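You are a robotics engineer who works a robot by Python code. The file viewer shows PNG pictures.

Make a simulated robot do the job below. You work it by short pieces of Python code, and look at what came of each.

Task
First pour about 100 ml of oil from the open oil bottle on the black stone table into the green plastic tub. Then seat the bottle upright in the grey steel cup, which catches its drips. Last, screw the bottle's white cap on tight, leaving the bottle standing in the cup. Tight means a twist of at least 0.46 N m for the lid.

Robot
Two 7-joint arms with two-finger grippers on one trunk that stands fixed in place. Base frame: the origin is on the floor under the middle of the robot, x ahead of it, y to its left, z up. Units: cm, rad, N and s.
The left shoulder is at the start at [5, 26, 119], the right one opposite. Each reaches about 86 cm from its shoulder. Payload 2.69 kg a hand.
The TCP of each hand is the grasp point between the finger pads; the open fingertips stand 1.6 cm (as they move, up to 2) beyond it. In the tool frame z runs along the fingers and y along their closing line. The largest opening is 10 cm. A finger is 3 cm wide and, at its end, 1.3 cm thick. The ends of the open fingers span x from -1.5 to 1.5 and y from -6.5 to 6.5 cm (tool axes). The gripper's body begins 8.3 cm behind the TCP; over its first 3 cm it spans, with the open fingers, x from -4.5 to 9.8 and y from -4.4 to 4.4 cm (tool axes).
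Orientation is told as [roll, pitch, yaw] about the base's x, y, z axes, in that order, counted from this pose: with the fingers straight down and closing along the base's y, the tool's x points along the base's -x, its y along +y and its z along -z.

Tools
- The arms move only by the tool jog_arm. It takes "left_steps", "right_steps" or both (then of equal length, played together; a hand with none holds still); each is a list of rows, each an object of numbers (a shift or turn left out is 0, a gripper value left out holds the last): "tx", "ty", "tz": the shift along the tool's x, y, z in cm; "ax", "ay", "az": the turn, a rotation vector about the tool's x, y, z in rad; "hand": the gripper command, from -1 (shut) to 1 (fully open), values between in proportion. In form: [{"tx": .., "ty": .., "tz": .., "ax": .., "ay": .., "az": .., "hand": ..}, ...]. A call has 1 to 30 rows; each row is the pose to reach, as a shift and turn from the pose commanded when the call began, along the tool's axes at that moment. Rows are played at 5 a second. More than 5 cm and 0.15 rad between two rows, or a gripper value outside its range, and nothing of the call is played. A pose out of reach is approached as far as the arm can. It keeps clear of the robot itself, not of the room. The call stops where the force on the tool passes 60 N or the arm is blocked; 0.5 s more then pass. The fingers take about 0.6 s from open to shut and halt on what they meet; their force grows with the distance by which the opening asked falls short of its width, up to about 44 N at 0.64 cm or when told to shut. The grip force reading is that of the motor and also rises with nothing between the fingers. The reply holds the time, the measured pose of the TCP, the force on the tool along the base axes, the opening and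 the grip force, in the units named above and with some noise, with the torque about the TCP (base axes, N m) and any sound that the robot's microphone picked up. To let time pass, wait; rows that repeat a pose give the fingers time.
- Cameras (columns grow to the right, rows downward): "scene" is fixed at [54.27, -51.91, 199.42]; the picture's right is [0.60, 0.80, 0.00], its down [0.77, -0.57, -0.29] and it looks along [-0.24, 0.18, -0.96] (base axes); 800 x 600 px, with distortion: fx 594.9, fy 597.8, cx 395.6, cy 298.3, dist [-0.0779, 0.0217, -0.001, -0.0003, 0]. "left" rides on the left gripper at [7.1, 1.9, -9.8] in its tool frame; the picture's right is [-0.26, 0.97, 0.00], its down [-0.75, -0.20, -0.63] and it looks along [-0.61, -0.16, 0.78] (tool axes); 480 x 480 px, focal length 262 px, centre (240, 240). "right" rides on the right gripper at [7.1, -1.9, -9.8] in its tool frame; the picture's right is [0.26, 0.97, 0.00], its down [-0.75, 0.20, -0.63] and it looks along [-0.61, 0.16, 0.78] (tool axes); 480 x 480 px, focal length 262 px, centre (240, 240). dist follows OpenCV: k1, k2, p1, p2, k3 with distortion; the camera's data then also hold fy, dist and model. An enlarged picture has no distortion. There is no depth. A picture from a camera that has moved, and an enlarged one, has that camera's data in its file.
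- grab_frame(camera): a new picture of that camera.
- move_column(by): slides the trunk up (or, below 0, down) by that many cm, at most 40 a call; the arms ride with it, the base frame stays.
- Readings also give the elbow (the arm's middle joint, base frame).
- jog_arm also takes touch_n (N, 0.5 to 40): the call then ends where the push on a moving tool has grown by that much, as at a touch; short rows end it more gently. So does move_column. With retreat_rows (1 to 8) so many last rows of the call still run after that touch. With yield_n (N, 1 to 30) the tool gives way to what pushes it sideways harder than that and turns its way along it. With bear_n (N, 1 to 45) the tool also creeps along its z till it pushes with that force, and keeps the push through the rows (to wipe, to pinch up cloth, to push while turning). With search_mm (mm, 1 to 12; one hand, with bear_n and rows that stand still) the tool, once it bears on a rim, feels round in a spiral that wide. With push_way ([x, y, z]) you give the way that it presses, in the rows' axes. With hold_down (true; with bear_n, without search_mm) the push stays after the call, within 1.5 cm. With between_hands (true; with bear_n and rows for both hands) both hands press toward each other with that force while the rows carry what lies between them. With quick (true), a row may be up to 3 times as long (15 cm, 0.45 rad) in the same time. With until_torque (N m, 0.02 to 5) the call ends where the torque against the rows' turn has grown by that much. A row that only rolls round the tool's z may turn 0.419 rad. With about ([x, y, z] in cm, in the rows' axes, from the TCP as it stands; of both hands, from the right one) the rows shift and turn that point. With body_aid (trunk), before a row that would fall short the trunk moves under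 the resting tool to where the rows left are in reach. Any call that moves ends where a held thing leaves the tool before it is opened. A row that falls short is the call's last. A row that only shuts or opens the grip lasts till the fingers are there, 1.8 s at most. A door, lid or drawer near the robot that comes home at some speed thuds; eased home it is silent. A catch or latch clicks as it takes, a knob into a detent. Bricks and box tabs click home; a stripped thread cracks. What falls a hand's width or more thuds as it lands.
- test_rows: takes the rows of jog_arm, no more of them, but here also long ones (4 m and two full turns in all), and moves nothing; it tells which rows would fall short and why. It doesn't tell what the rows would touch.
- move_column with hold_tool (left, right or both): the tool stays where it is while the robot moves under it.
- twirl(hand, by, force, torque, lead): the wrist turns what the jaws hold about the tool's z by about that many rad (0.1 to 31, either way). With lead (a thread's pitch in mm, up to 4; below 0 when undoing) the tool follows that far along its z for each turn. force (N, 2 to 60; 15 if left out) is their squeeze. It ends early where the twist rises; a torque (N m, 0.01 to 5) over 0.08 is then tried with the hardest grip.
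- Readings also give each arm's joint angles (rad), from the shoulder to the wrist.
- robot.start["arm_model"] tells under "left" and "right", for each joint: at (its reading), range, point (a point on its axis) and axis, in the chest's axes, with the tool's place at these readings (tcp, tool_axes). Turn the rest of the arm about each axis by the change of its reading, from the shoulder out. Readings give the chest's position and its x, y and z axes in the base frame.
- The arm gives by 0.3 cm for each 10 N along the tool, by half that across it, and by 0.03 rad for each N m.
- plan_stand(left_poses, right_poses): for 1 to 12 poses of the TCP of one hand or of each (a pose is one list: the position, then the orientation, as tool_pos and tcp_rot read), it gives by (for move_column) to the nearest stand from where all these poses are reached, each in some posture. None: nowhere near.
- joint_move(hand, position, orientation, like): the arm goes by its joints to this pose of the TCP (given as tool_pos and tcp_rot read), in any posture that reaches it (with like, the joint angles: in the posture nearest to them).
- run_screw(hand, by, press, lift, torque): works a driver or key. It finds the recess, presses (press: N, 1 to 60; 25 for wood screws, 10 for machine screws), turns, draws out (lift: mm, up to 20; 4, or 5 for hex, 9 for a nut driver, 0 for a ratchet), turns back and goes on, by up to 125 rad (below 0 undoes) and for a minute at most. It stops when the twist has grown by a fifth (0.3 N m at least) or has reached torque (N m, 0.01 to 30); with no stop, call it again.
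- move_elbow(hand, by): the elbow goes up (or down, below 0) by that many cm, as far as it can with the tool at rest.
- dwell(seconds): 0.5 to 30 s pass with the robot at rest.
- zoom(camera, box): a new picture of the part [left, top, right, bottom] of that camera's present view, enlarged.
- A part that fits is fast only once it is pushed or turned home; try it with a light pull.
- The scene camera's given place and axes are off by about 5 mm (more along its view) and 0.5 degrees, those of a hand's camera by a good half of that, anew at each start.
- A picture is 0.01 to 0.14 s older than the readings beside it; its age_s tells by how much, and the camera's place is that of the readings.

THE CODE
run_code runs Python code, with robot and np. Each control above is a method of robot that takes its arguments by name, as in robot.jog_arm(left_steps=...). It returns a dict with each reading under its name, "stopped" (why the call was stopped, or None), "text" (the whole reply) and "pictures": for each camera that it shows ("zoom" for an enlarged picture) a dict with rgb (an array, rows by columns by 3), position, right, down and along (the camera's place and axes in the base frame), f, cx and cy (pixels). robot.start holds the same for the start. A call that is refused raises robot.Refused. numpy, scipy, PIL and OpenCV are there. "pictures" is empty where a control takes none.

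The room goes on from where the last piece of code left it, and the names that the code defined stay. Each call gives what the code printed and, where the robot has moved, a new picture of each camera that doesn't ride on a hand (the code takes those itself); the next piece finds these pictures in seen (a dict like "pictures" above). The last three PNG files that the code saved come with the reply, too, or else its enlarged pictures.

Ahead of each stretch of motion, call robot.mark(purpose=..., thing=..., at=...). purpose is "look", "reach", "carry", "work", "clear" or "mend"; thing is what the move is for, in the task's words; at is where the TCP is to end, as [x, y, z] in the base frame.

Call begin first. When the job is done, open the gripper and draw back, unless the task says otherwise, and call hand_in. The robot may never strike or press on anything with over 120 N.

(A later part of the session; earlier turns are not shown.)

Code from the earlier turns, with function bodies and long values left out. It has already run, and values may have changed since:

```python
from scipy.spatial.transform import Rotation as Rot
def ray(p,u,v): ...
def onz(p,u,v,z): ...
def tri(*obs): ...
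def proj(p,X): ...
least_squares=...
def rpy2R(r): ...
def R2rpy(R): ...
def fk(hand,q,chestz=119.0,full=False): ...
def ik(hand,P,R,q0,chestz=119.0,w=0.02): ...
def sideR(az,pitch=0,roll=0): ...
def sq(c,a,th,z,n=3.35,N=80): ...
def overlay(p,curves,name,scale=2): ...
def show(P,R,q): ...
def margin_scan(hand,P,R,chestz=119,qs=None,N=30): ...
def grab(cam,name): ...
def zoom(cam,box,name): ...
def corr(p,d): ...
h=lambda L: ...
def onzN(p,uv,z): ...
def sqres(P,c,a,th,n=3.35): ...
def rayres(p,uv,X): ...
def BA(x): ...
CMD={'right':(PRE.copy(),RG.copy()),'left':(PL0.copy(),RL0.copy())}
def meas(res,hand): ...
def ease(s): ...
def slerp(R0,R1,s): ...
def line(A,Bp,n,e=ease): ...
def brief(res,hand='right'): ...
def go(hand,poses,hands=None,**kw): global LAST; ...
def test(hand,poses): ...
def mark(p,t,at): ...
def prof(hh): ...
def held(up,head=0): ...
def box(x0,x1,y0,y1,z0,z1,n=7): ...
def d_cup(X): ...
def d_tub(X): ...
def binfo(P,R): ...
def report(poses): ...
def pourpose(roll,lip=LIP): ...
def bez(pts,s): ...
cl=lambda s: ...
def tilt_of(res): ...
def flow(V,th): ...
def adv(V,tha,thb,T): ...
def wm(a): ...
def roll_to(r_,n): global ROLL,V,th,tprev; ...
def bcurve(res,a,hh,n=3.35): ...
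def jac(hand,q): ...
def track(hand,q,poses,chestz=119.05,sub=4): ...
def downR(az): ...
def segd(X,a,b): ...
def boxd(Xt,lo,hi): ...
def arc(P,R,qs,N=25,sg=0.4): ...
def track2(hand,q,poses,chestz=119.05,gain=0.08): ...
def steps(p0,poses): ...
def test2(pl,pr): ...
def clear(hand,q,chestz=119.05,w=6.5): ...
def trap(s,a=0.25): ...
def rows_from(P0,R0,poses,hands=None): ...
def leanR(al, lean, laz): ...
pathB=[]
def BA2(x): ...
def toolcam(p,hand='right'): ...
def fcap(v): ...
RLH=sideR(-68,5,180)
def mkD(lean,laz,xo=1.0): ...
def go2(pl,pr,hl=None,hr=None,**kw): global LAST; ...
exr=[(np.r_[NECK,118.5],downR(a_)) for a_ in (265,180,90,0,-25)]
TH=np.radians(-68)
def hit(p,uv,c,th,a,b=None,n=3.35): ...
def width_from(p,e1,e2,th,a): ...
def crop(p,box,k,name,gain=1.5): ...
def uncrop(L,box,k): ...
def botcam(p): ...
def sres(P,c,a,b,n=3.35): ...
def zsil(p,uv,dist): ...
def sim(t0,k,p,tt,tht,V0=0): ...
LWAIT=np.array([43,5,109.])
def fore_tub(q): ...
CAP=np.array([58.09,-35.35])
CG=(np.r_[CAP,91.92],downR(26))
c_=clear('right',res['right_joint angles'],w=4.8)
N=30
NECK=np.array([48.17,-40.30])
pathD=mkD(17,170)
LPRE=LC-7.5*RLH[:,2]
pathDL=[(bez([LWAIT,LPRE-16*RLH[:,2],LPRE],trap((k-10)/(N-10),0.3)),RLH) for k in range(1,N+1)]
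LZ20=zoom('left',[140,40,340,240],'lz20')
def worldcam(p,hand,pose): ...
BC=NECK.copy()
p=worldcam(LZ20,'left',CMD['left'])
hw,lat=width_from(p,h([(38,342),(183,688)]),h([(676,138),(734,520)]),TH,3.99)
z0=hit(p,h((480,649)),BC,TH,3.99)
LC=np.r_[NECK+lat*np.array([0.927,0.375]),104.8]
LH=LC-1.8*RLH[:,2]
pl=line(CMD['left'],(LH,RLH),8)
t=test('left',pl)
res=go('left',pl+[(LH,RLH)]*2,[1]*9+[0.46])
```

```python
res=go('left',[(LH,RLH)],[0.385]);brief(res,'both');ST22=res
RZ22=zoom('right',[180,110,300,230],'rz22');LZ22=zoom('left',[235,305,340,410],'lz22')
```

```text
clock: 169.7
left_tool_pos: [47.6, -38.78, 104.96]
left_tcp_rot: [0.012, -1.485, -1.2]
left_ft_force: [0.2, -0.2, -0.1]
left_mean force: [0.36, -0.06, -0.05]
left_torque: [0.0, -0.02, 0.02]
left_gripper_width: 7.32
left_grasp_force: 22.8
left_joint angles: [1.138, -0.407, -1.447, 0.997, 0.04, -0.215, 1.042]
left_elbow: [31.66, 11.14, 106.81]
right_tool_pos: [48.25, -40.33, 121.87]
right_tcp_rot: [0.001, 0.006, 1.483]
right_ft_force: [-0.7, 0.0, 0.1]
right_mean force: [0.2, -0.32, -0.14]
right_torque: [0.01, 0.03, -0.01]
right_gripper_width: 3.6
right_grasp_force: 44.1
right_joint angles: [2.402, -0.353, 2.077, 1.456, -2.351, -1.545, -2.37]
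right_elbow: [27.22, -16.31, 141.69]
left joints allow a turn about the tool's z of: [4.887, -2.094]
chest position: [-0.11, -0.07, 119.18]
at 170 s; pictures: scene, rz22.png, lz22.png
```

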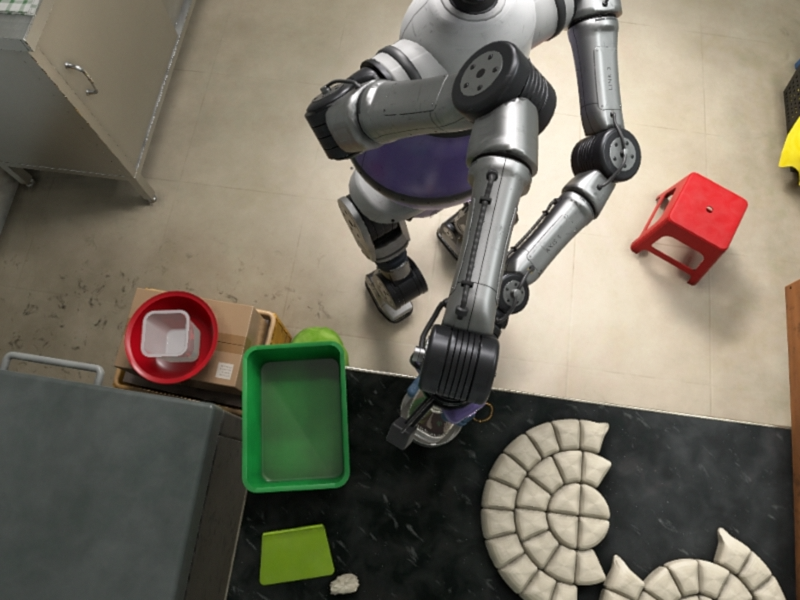

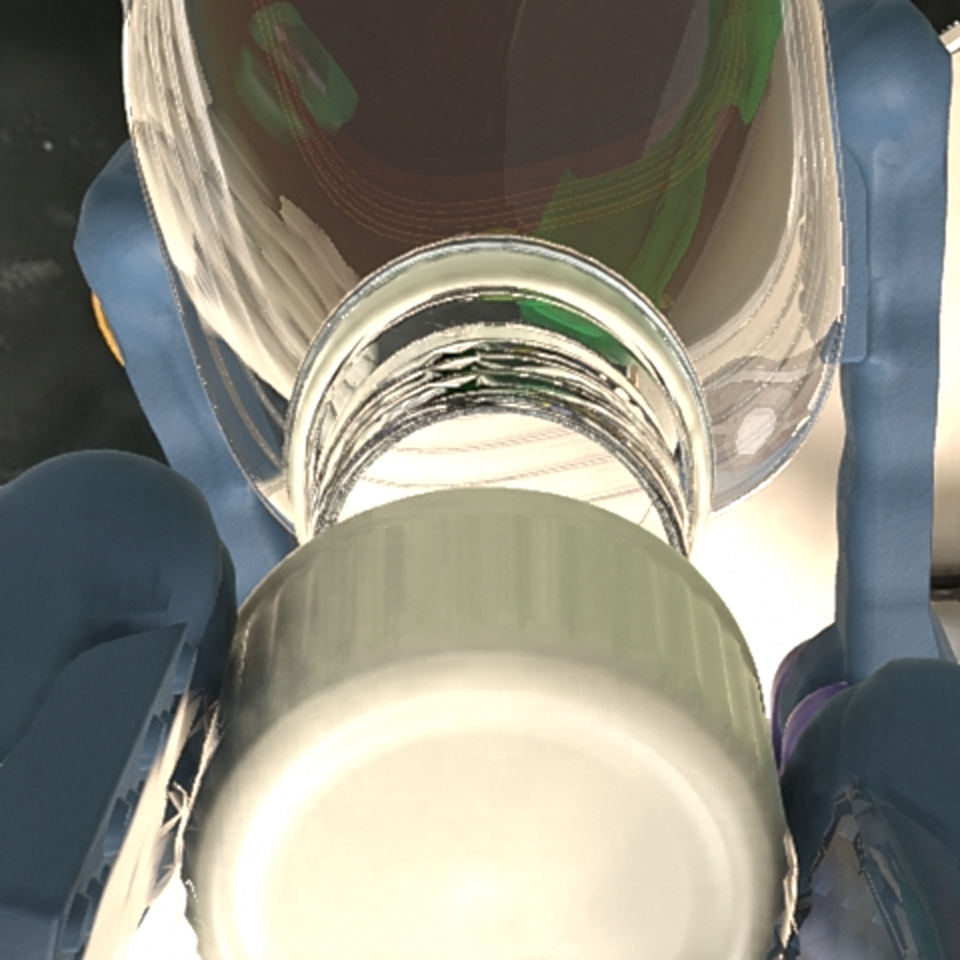

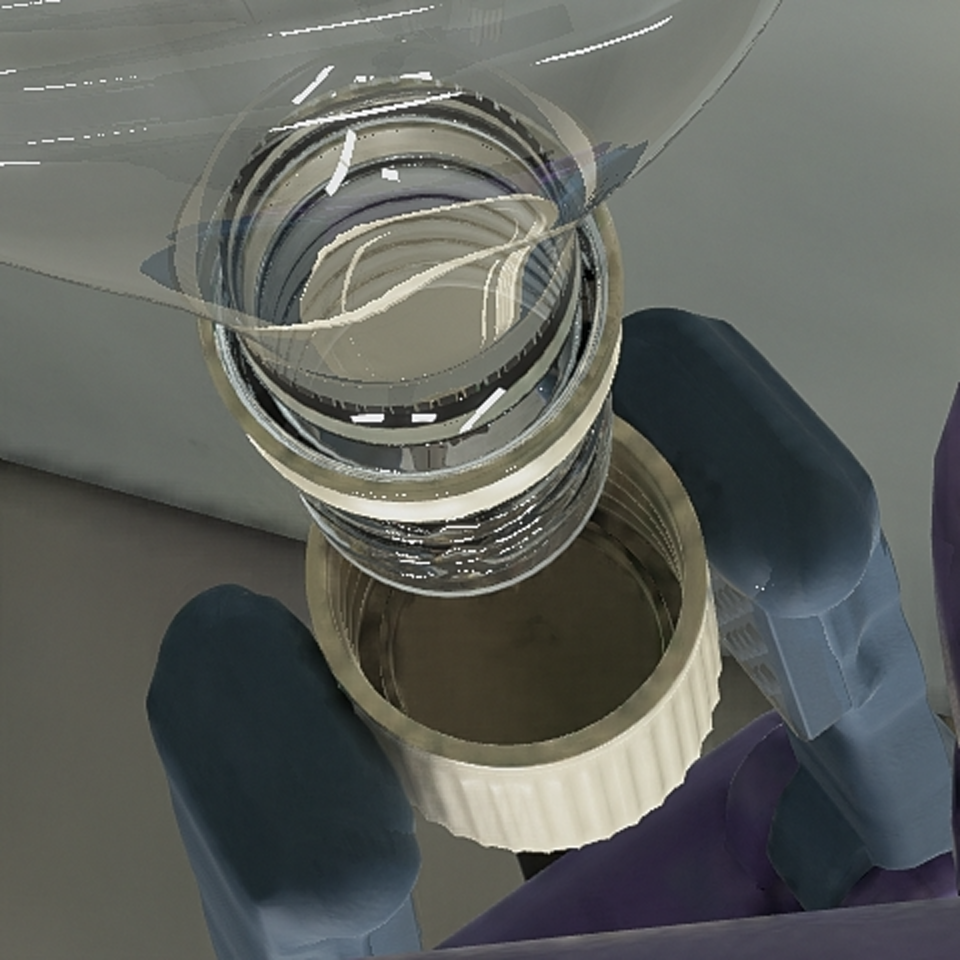

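```python
pr=toolcam(RZ22)
fl=h([(286,470),(292,400),(325,325),(380,270),(440,241),(498,234),(560,243),(620,273),(672,325),(703,400),(711,470)])
mi=h([(340,510),(375,462),(430,425),(500,412),(570,427),(625,465),(665,520)])
cbm=h([(250,595),(300,545),(370,507),(430,493),(495,488),(560,494),(620,514),(690,562),(740,625)])
def circ(p,uv,z,r=None):
    P=onzN(p,uv,z)[:,:2];o=least_squares(lambda v:np.linalg.norm(P-v[:2],axis=1)-(r or v[2]),[*(np.zeros(2) if abs(z)<30 else NECK),1.7]);return o.x,np.abs(o.fun).max()
for zz in (6.9,7.1,7.3): print('flange',zz,circ(pr,fl,zz),circ(pr,fl,zz,1.86))
for zz in (4.4,4.55,4.7): print('mouth',zz,circ(pr,mi,zz),circ(pr,mi,zz,1.33))
print('cap',circ(pr,cbm,2.17),circ(pr,cbm,2.17,1.81))
plc=worldcam(LZ22,'left',meas(ST22,'left'))
mo=h([(320,525),(360,572),(440,597),(520,583),(580,530),(610,460)]);co=h([(307,570),(330,665),(400,740),(500,768),(600,745),(680,670),(708,560),(680,475)])
for zz in (117.2,117.4):print('L mouth',zz,circ(plc,mo,zz),circ(plc,mo,zz,1.48))
for zz in (119.6,119.8):print('L cap',zz,circ(plc,co,zz))
print(CMD['right'][1])
```

```text
flange 6.9 (array([-0.063,  0.102,  1.765]), np.float64(0.028080090940370894)) (array([-0.176,  0.132,  1.7  ]), np.float64(0.08995182580381655))
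flange 7.1 (array([-0.146,  0.125,  1.786]), np.float64(0.0284178629927343)) (array([-0.233,  0.149,  1.7  ]), np.float64(0.07730729749166732))
flange 7.3 (array([-0.229,  0.149,  1.807]), np.float64(0.028755634130183116)) (array([-0.291,  0.165,  1.7  ]), np.float64(0.06419036881324658))
mouth 4.4 (array([0.017, 0.083, 1.278]), np.float64(0.015373407387176297)) (array([-0.046,  0.099,  1.7  ]), np.float64(0.02693360182331883))
mouth 4.55 (array([-0.055,  0.104,  1.291]), np.float64(0.015536646291012923)) (array([-0.102,  0.115,  1.7  ]), np.float64(0.020970843345089918))
mouth 4.7 (array([-0.127,  0.124,  1.305]), np.float64(0.01569988477990525)) (array([-0.158,  0.132,  1.7  ]), np.float64(0.017779267798786247))
cap (array([-0.131,  0.024,  1.862]), np.float64(0.011853474418446641)) (array([-0.072,  0.011,  1.7  ]), np.float64(0.018783156256257483))
L mouth 117.2 (array([ 48.202, -39.886,   1.298]), np.float64(0.02051089037395304)) (array([ 48.272, -40.109,   1.7  ]), np.float64(0.09612051271987765))
L mouth 117.4 (array([ 48.232, -40.01 ,   1.312]), np.float64(0.020730196650649013)) (array([ 48.296, -40.217,   1.7  ]), np.float64(0.09104127646520532))
L cap 119.6 (array([ 48.416, -40.168,   1.807]), np.float64(0.018915352232335536))
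L cap 119.8 (array([ 48.444, -40.281,   1.824]), np.float64(0.01909459737274366))
[[-0.087 -0.996 -0.   ]
 [-0.996  0.087  0.   ]
 [-0.     0.    -1.   ]]
at 170 s; pictures: none, as the robot has not moved
```

```python
P0,R0_=CMD['right'];R1_=Rot.from_rotvec([-0.001,-0.005,0]).as_matrix()@R0_
P1=P0+[-0.12,0.03,-1.6];P2=P1+[0,0,-2.8]
mark('carry','white cap',[*P1[:2],118.5])
poses=line((P0,R0_),(P1,R1_),4,lambda s:s)+line((P1,R1_),(P2,R1_),16,lambda s:s)
res=go('right',poses,touch_n=4);brief(res,'both');ST23=res
RZ23=zoom('right',[170,120,310,260],'rz23');LZ23=zoom('left',[235,305,340,410],'lz23')
```

```text
clock: 173.8
left_tool_pos: [47.57, -38.78, 104.97]
left_tcp_rot: [0.037, -1.486, -1.226]
left_ft_force: [-0.7, 0.3, 0.6]
left_torque: [0.01, -0.06, -0.01]
left_gripper_width: 7.29
left_grasp_force: 22.1
left_joint angles: [1.136, -0.407, -1.447, 0.997, 0.037, -0.215, 1.04]
left_elbow: [31.66, 11.14, 106.81]
right_tool_pos: [48.07, -40.34, 118.42]
right_tcp_rot: [0.002, 0.006, 1.481]
right_ft_force: [1.6, -1.1, 0.6]
right_torque: [-0.02, 0.06, 0.01]
right_gripper_width: 3.6
right_grasp_force: 43.8
right_joint angles: [2.4, -0.354, 2.145, 1.536, -2.354, -1.442, -2.377]
right_elbow: [27.08, -16.14, 141.66]
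right joints allow a turn about the tool's z of: [0.0, -0.873]
chest position: [0.01, 0.06, 119.25]
stopped in row 18 (right hand): the force on the tool changed by as much as was asked; the commanded pose now lies on the row's line, as far along as the tool got
at 174 s; pictures: scene, rz23.png, lz23.png
```

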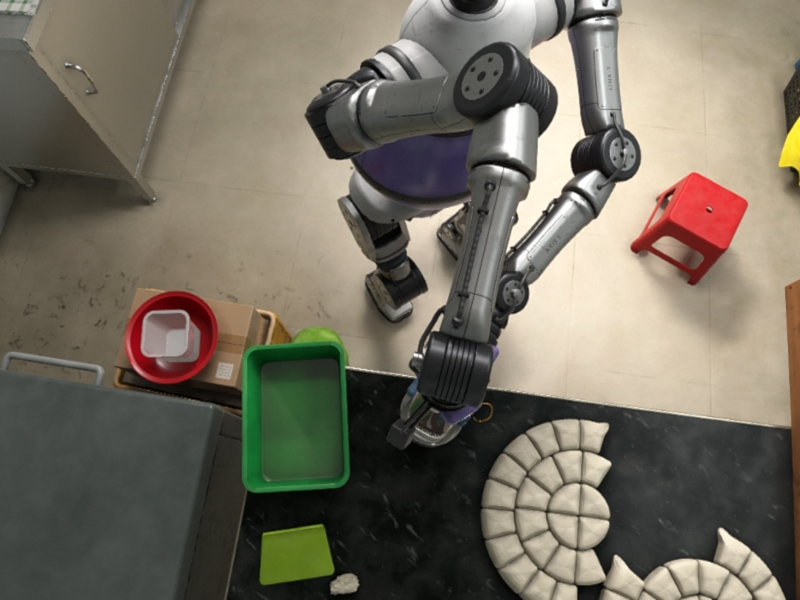

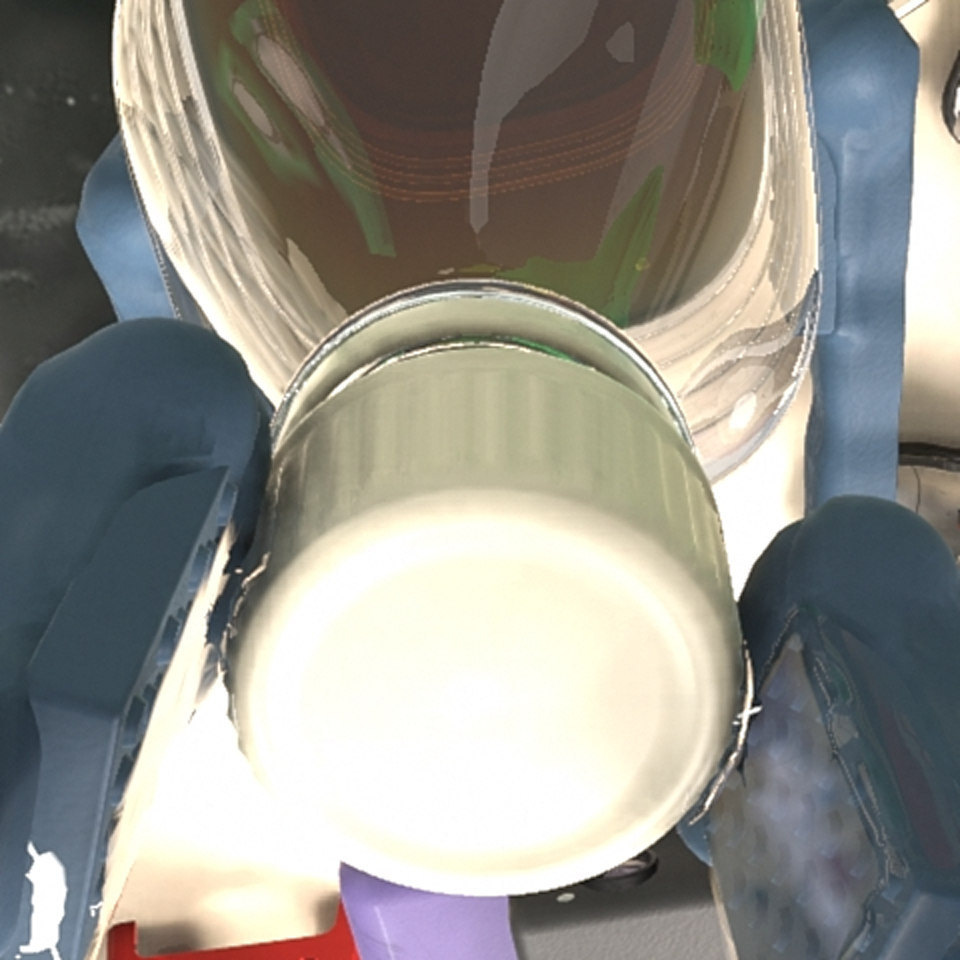

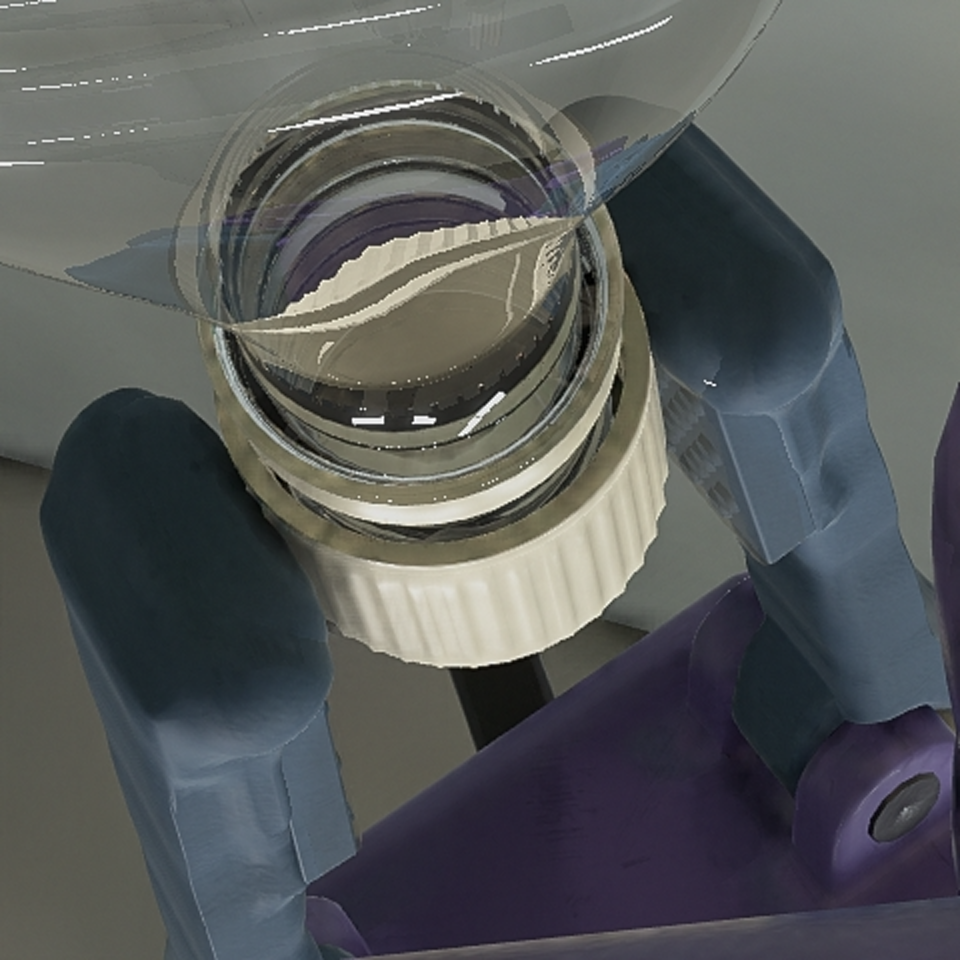

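```python
rows=[dict(az=float(5.1*trap(k/24,0.12))) for k in range(1,25)]
t=robot.test_rows(right_steps=rows)['text'];print(t)
if t.startswith('every'):
    mark('work','white cap',[48.07,-40.34,118])
    res=robot.jog_arm(right_steps=rows,bear_n=5,until_torque=0.3);brief(res,'both');ST24=res
    RZ24=zoom('right',[170,120,310,260],'rz24');LZ24=zoom('left',[235,305,340,410],'lz24')
```

```text
every row is in reach
clock: 177.8
left_tool_pos: [47.61, -38.78, 104.97]
left_tcp_rot: [0.009, -1.483, -1.196]
left_ft_force: [0.1, 0.1, -0.1]
left_torque: [0.04, -0.03, 0.03]
left_gripper_width: 7.29
left_grasp_force: 22.9
left_joint angles: [1.143, -0.407, -1.45, 0.998, 0.045, -0.218, 1.044]
left_elbow: [32.17, 11.15, 107.0]
right_tool_pos: [48.17, -40.05, 118.24]
right_tcp_rot: [0.009, 0.0, -2.089]
right_ft_force: [0.5, -1.0, 0.8]
right_torque: [0.0, 0.06, 0.01]
right_gripper_width: 3.6
right_grasp_force: 43.5
right_joint angles: [2.337, -0.394, 2.047, 1.543, -2.269, -1.485, 1.143]
right_elbow: [27.91, -14.78, 139.9]
right joints allow a turn about the tool's z of: [0.0, -4.363]
chest position: [0.08, 0.01, 118.9]
stops so far: 1
stopped in row 18 (right hand): the arm was blocked (arm near the robot's body); the commanded pose is now the measured one
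at 178 s; pictures: scene, rz24.png, lz24.png
```

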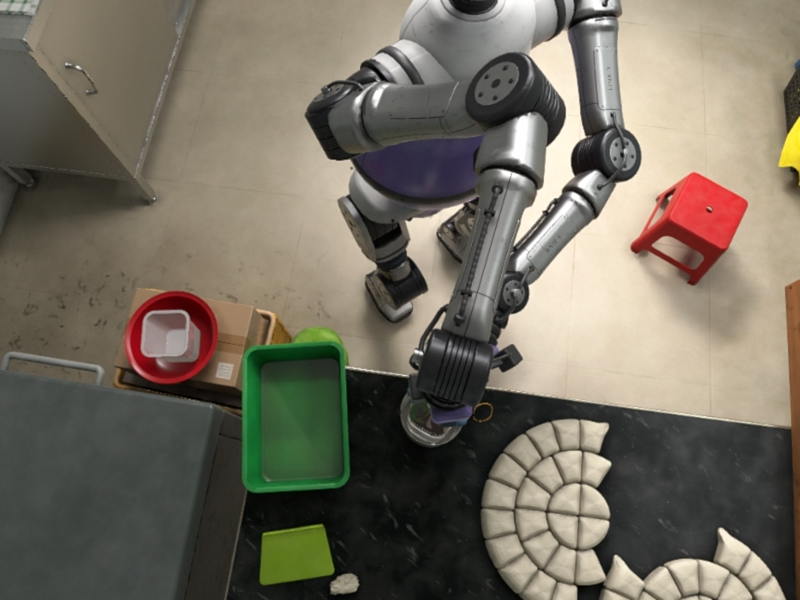

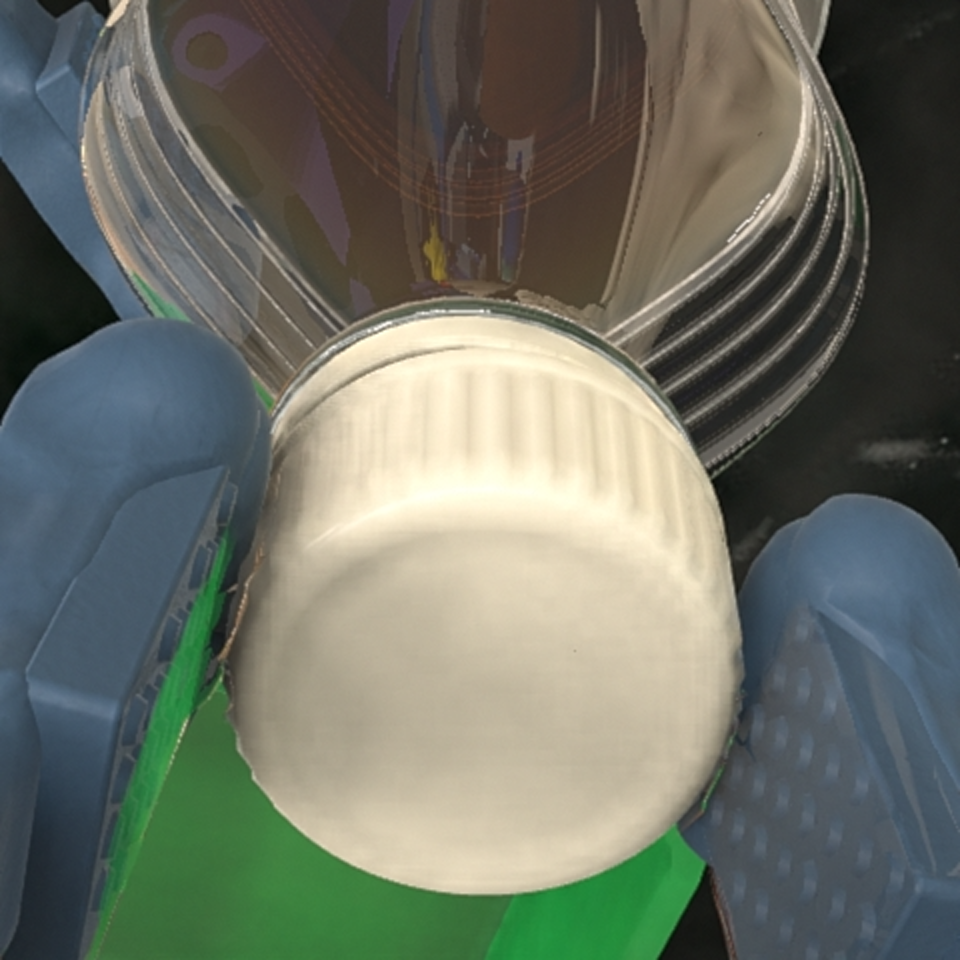

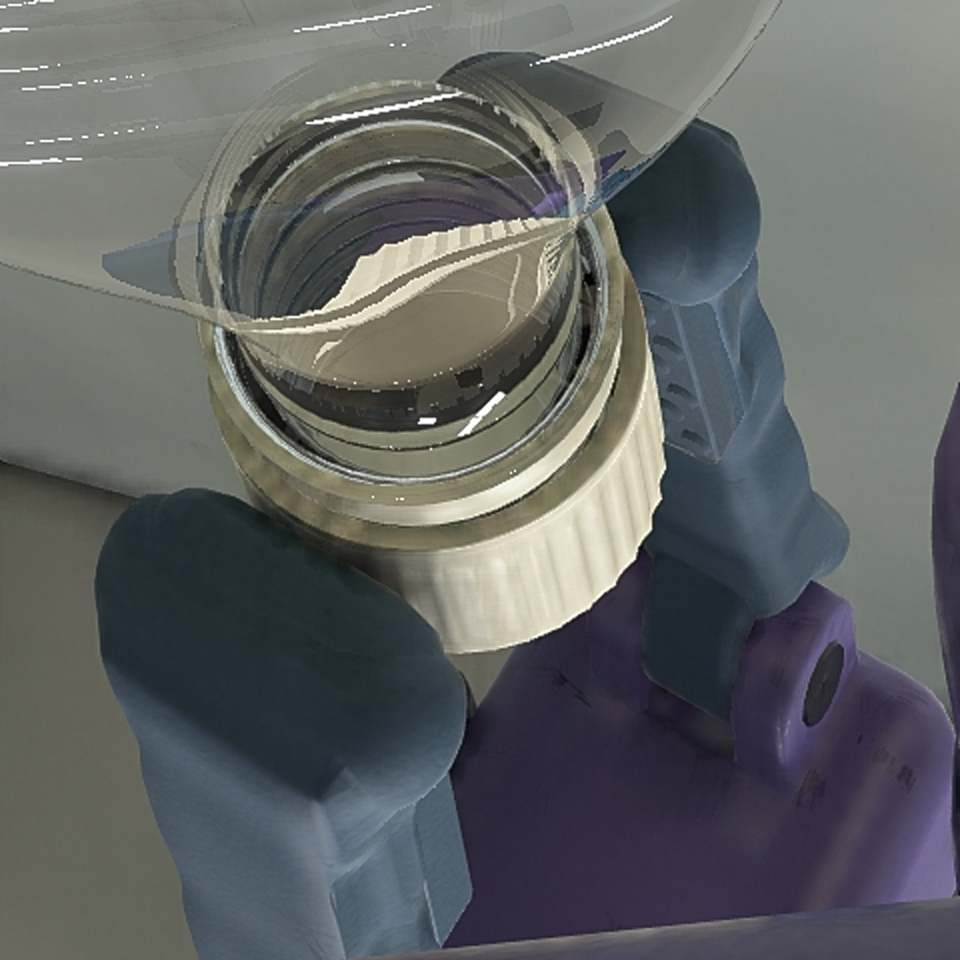

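```python
mark('mend','white cap',res['right_tool_pos'])
res=robot.move_elbow(hand='right',by=4.5);brief(res,'both');ST25=res
```

```text
clock: 178.7
left_tool_pos: [47.6, -38.8, 104.97]
left_tcp_rot: [0.02, -1.483, -1.204]
left_ft_force: [-0.3, -0.9, -0.5]
left_torque: [-0.04, 0.05, 0.05]
left_gripper_width: 7.3
left_grasp_force: 22.6
left_joint angles: [1.143, -0.407, -1.449, 0.998, 0.045, -0.218, 1.042]
left_elbow: [32.17, 11.15, 107.0]
right_tool_pos: [48.15, -40.07, 118.24]
right_tcp_rot: [0.009, 0.0, -2.091]
right_ft_force: [-0.3, -0.2, 1.5]
right_torque: [0.05, 0.05, -0.03]
right_gripper_width: 3.6
right_grasp_force: 43.3
right_joint angles: [2.501, -0.286, 2.304, 1.543, -2.487, -1.349, 1.285]
right_elbow: [25.42, -18.13, 144.12]
chest position: [0.06, 0.0, 118.89]
stops so far: 1
at 179 s; pictures: scene
```

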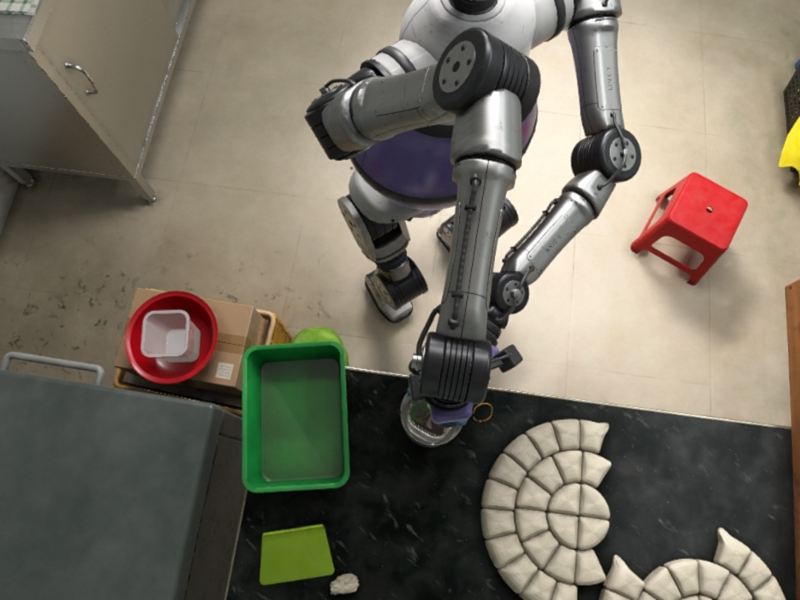

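```python
L25=robot.grab_frame(camera='left')['pictures']['left']
mark('work','white cap',[48.15,-40.1,117.9])
res=robot.twirl(hand='right',by=9,force=30,torque=0.6,lead=3.2);brief(res,'both');ST26=res
RZ26=zoom('right',[170,120,310,260],'rz26');LZ26=zoom('left',[235,305,340,410],'lz26');L26=grab('left','l26')
```

```text
clock: 194.7
left_tool_pos: [47.64, -38.76, 104.96]
left_tcp_rot: [0.02, -1.484, -1.203]
left_ft_force: [0.2, -0.5, -0.3]
left_mean force: [-0.12, 0.15, -0.55]
left_torque: [-0.03, -0.02, 0.03]
left_gripper_width: 7.27
left_grasp_force: 21.8
left_joint angles: [1.138, -0.407, -1.445, 0.998, 0.038, -0.218, 1.042]
left_elbow: [32.08, 11.07, 107.1]
right_tool_pos: [48.29, -40.22, 118.14]
right_tcp_rot: [-0.01, -0.007, 0.915]
right_ft_force: [-0.2, 0.7, -0.1]
right_mean force: [0.71, 0.41, 0.22]
right_torque: [0.02, 0.0, 0.01]
right_gripper_width: 5.29
right_grasp_force: 0.0
right_joint angles: [2.59, -0.194, 2.456, 1.545, -2.637, -1.278, -1.613]
right_elbow: [23.22, -20.87, 146.07]
chest position: [0.07, 0.02, 118.89]
stops so far: 1
fingers rolled: 0.96
strokes: 4
stopped: the twist at the wrist rose to the torque asked for
at 195 s; pictures: scene, rz26.png, lz26.png, l26.png
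```

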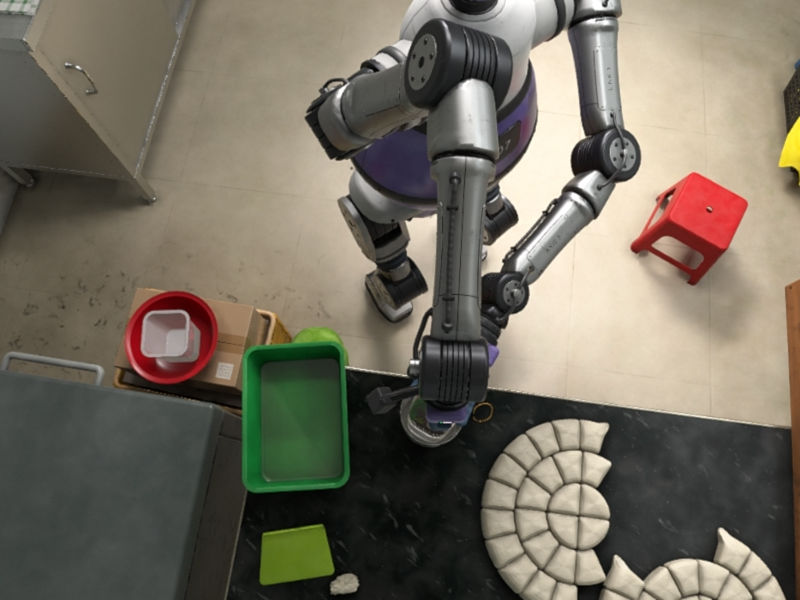

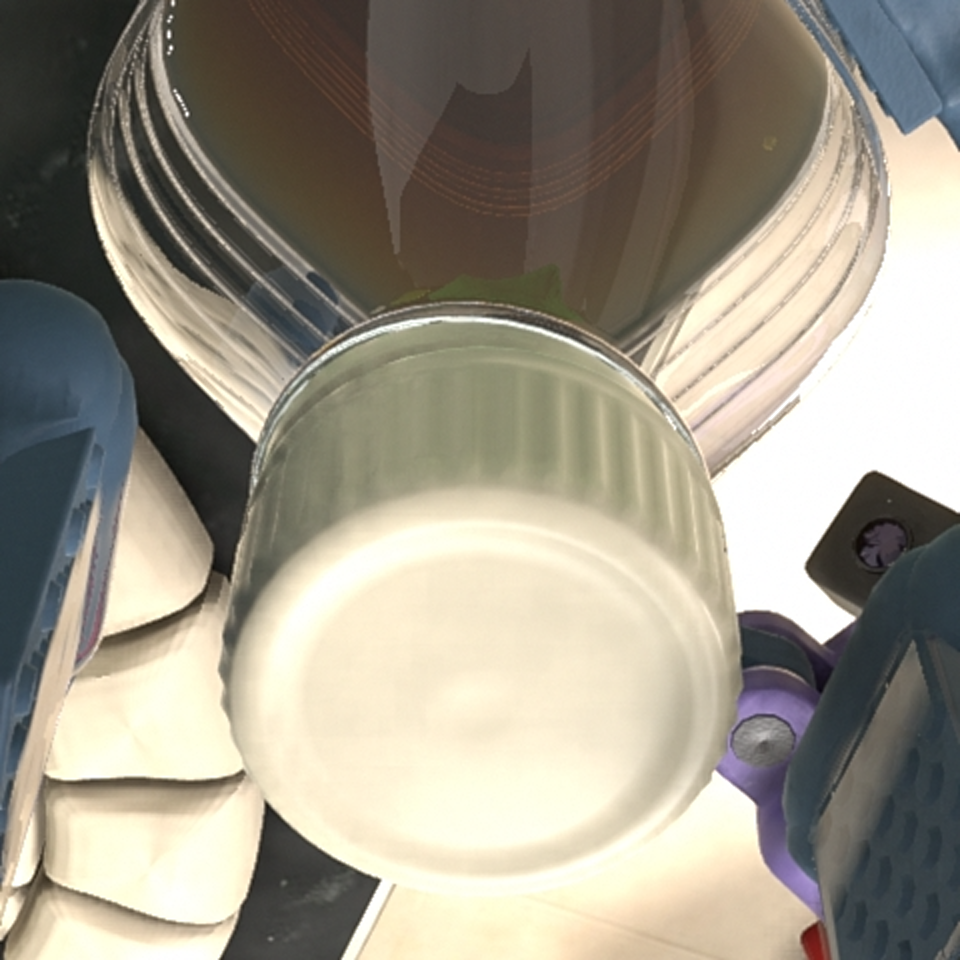

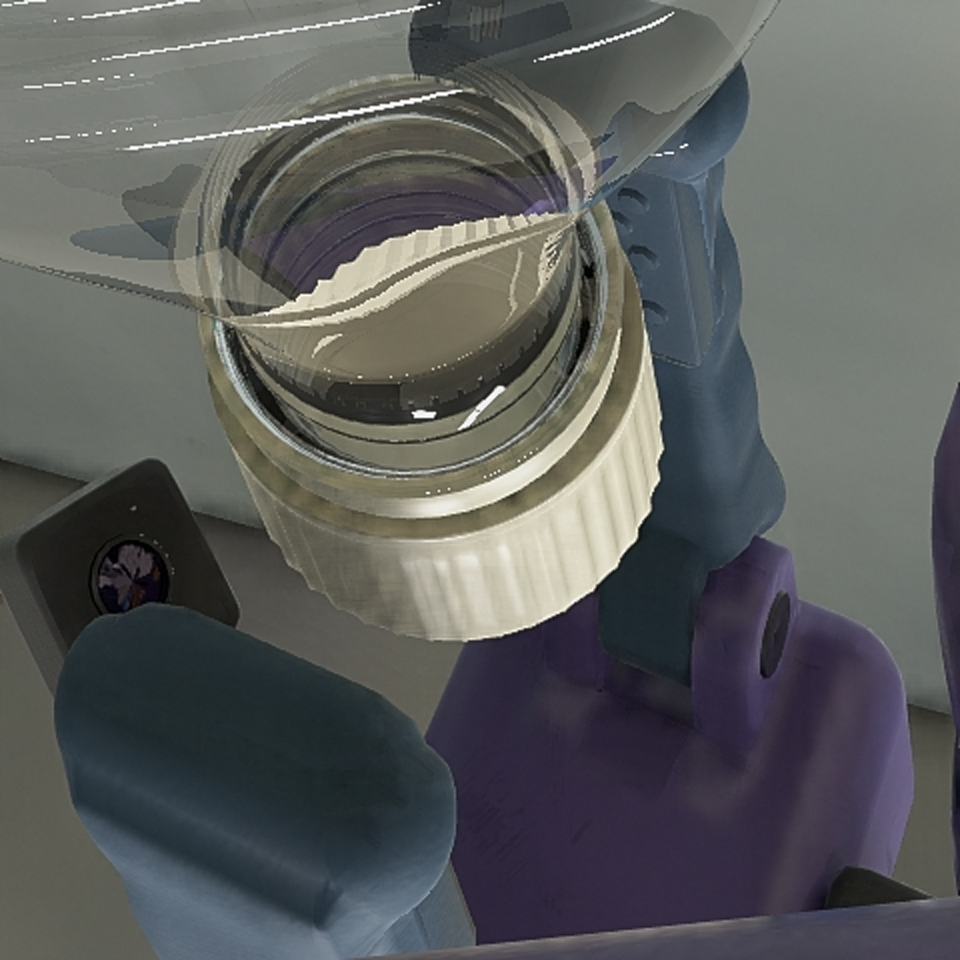

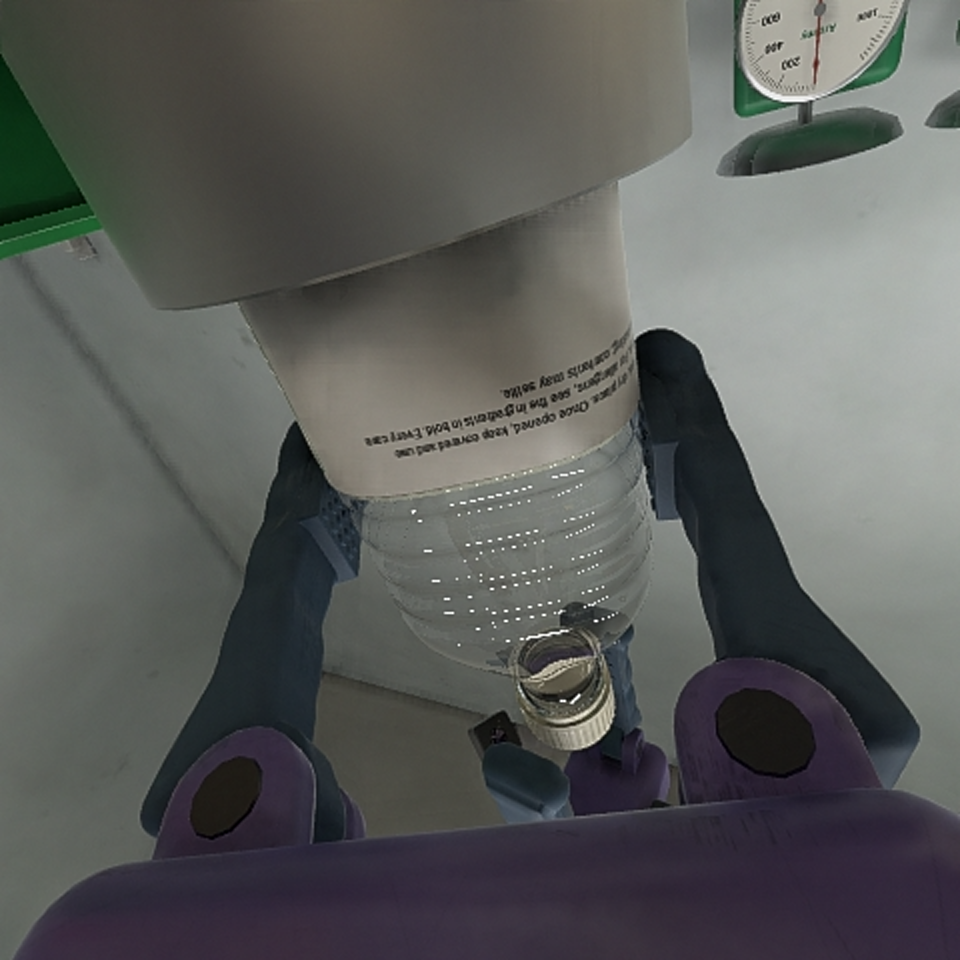

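```python
CMD['right']=meas(ST26,'right');Pr,Rr=CMD['right'];N=16
pr_=[(bez([Pr,Pr+[0,0,7],Pr+[0,2,10.5]],trap(k/N,0.35)),Rr) for k in range(1,N+1)]
LEND=LH-20*RLH[:,2]+[0,0,6]
pl_=[(bez([LH,LH-12*RLH[:,2],LEND],trap((k-3)/(N-3),0.35)),RLH) for k in range(1,N+1)]
t=test2(pl_,pr_);print(t,steps(CMD['left'],pl_));assert t.startswith('every')
mark('clear','white cap and oil bottle',pr_[-1][0])
res=go2(pl_,pr_,[1]*N,[1]*N);brief(res,'both')
L27=robot.grab_frame(camera='left')['pictures']['left']
u,v=proj(L27,[[48.15,-40.3,116]])[0]
LZ27=zoom('left',[int(u-40),int(v-40),int(u+40),int(v+40)],'lz27')
u,v=proj(L27,[[48.15,-40.3,104]])[0]
LZ28=zoom('left',[int(u-135),0,int(u+135),270],'lz28')
R27=grab('right','r27')
```

```text
every row is in reach (np.float64(2.5832012645018985), 0.0)
clock: 198.3
left_tool_pos: [40.17, -20.29, 112.62]
left_tcp_rot: [0.016, -1.486, -1.201]
left_ft_force: [0.0, 0.6, -0.6]
left_torque: [-0.02, 0.03, -0.01]
left_gripper_width: 9.98
left_grasp_force: 0.1
left_joint angles: [1.218, 0.175, -1.41, 1.979, 0.182, -0.635, 1.063]
left_elbow: [35.87, 29.89, 108.06]
right_tool_pos: [48.16, -38.21, 128.54]
right_tcp_rot: [-0.009, -0.007, 0.915]
right_ft_force: [0.4, -0.2, 0.2]
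right_torque: [0.01, -0.04, -0.04]
right_gripper_width: 9.99
right_grasp_force: 0.0
right_joint angles: [2.546, -0.311, 2.183, 1.316, -2.484, -1.651, -1.66]
right_elbow: [23.81, -17.54, 144.88]
left joints allow a turn about the tool's z of: [4.014, -1.745]
right joints allow a turn about the tool's z of: [0.873, -1.571]
chest position: [0.08, 0.01, 118.85]
stops so far: 1
at 198 s; pictures: scene, lz27.png, lz28.png, r27.png
```

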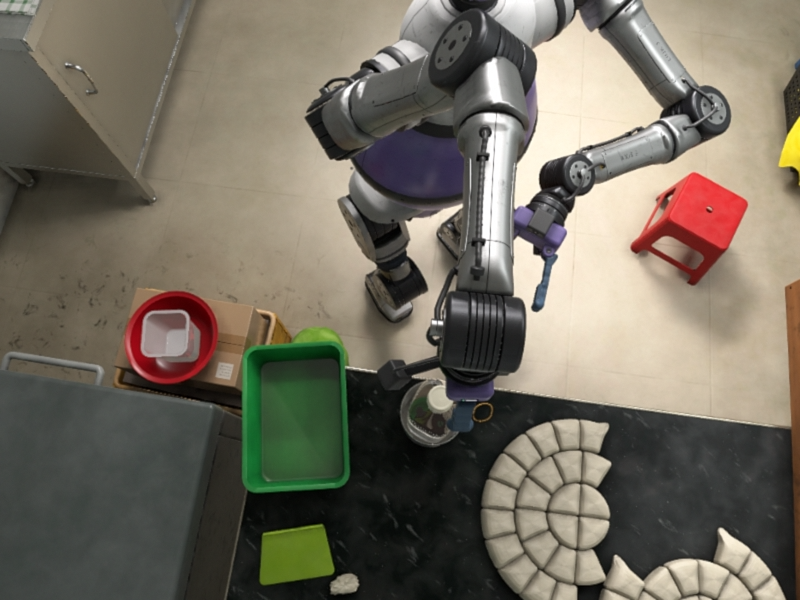

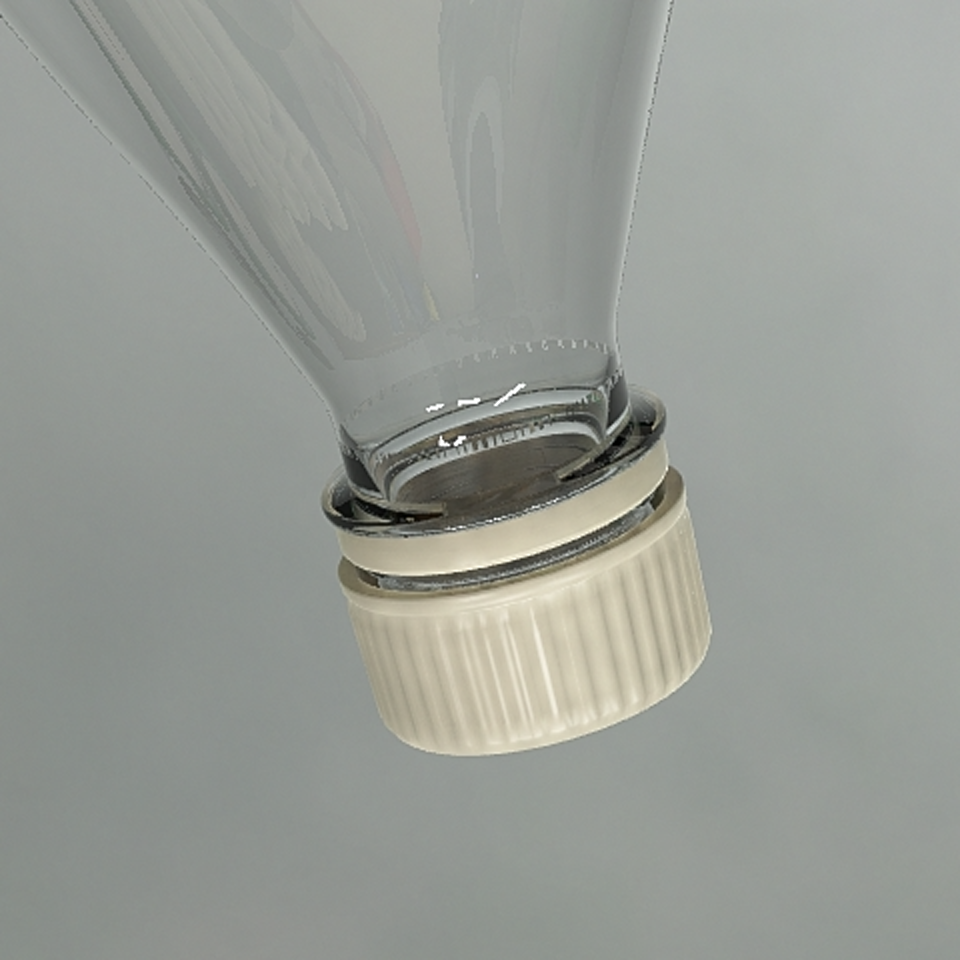

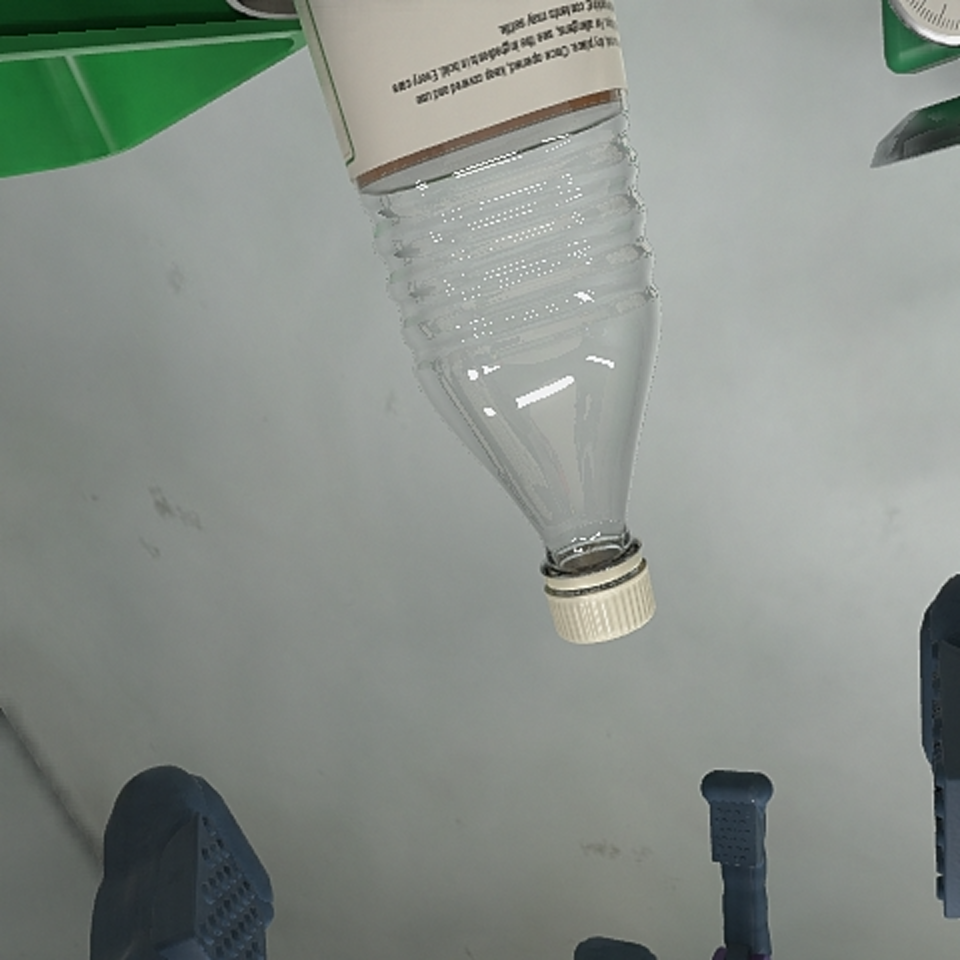

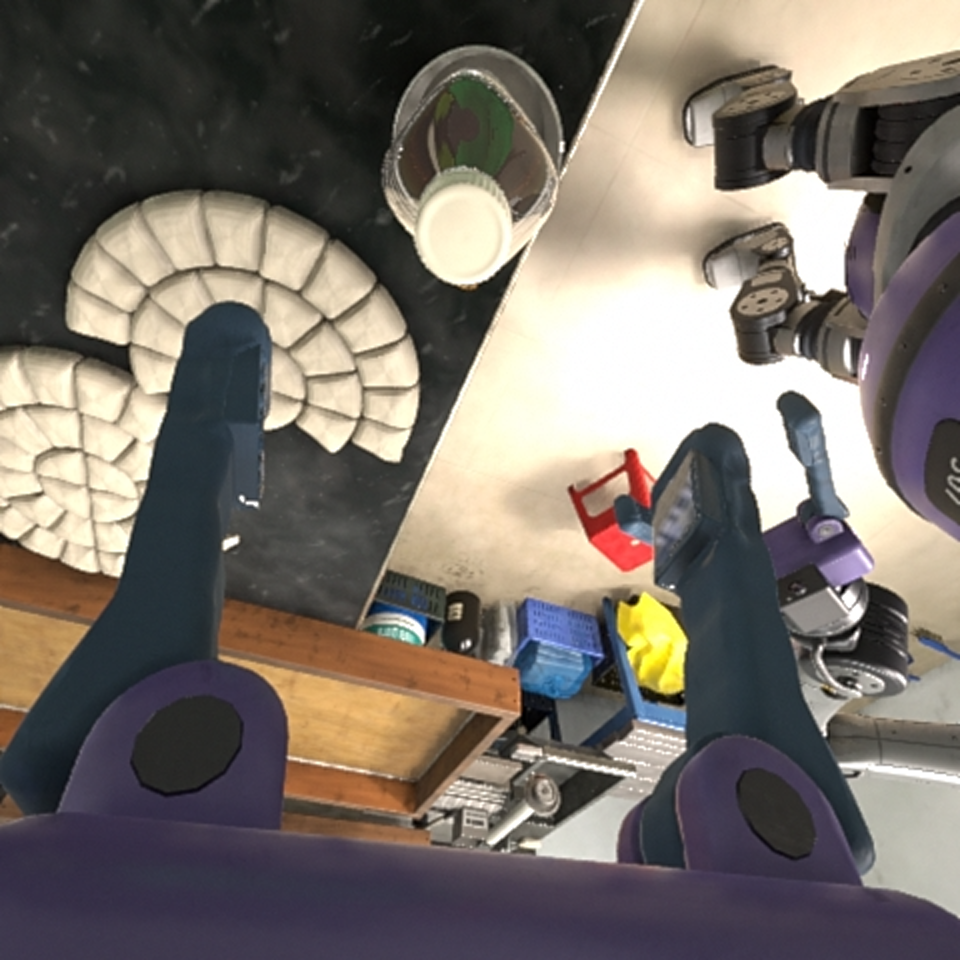

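```python
SZ30=zoom('scene',[340,360,540,560],'sz30');SZ31=zoom('scene',[210,310,410,510],'sz31');SZ32=zoom('scene',[220,440,440,600],'sz32')
```

```text
at 198 s; pictures: sz30.png, sz31.png, sz32.png
```

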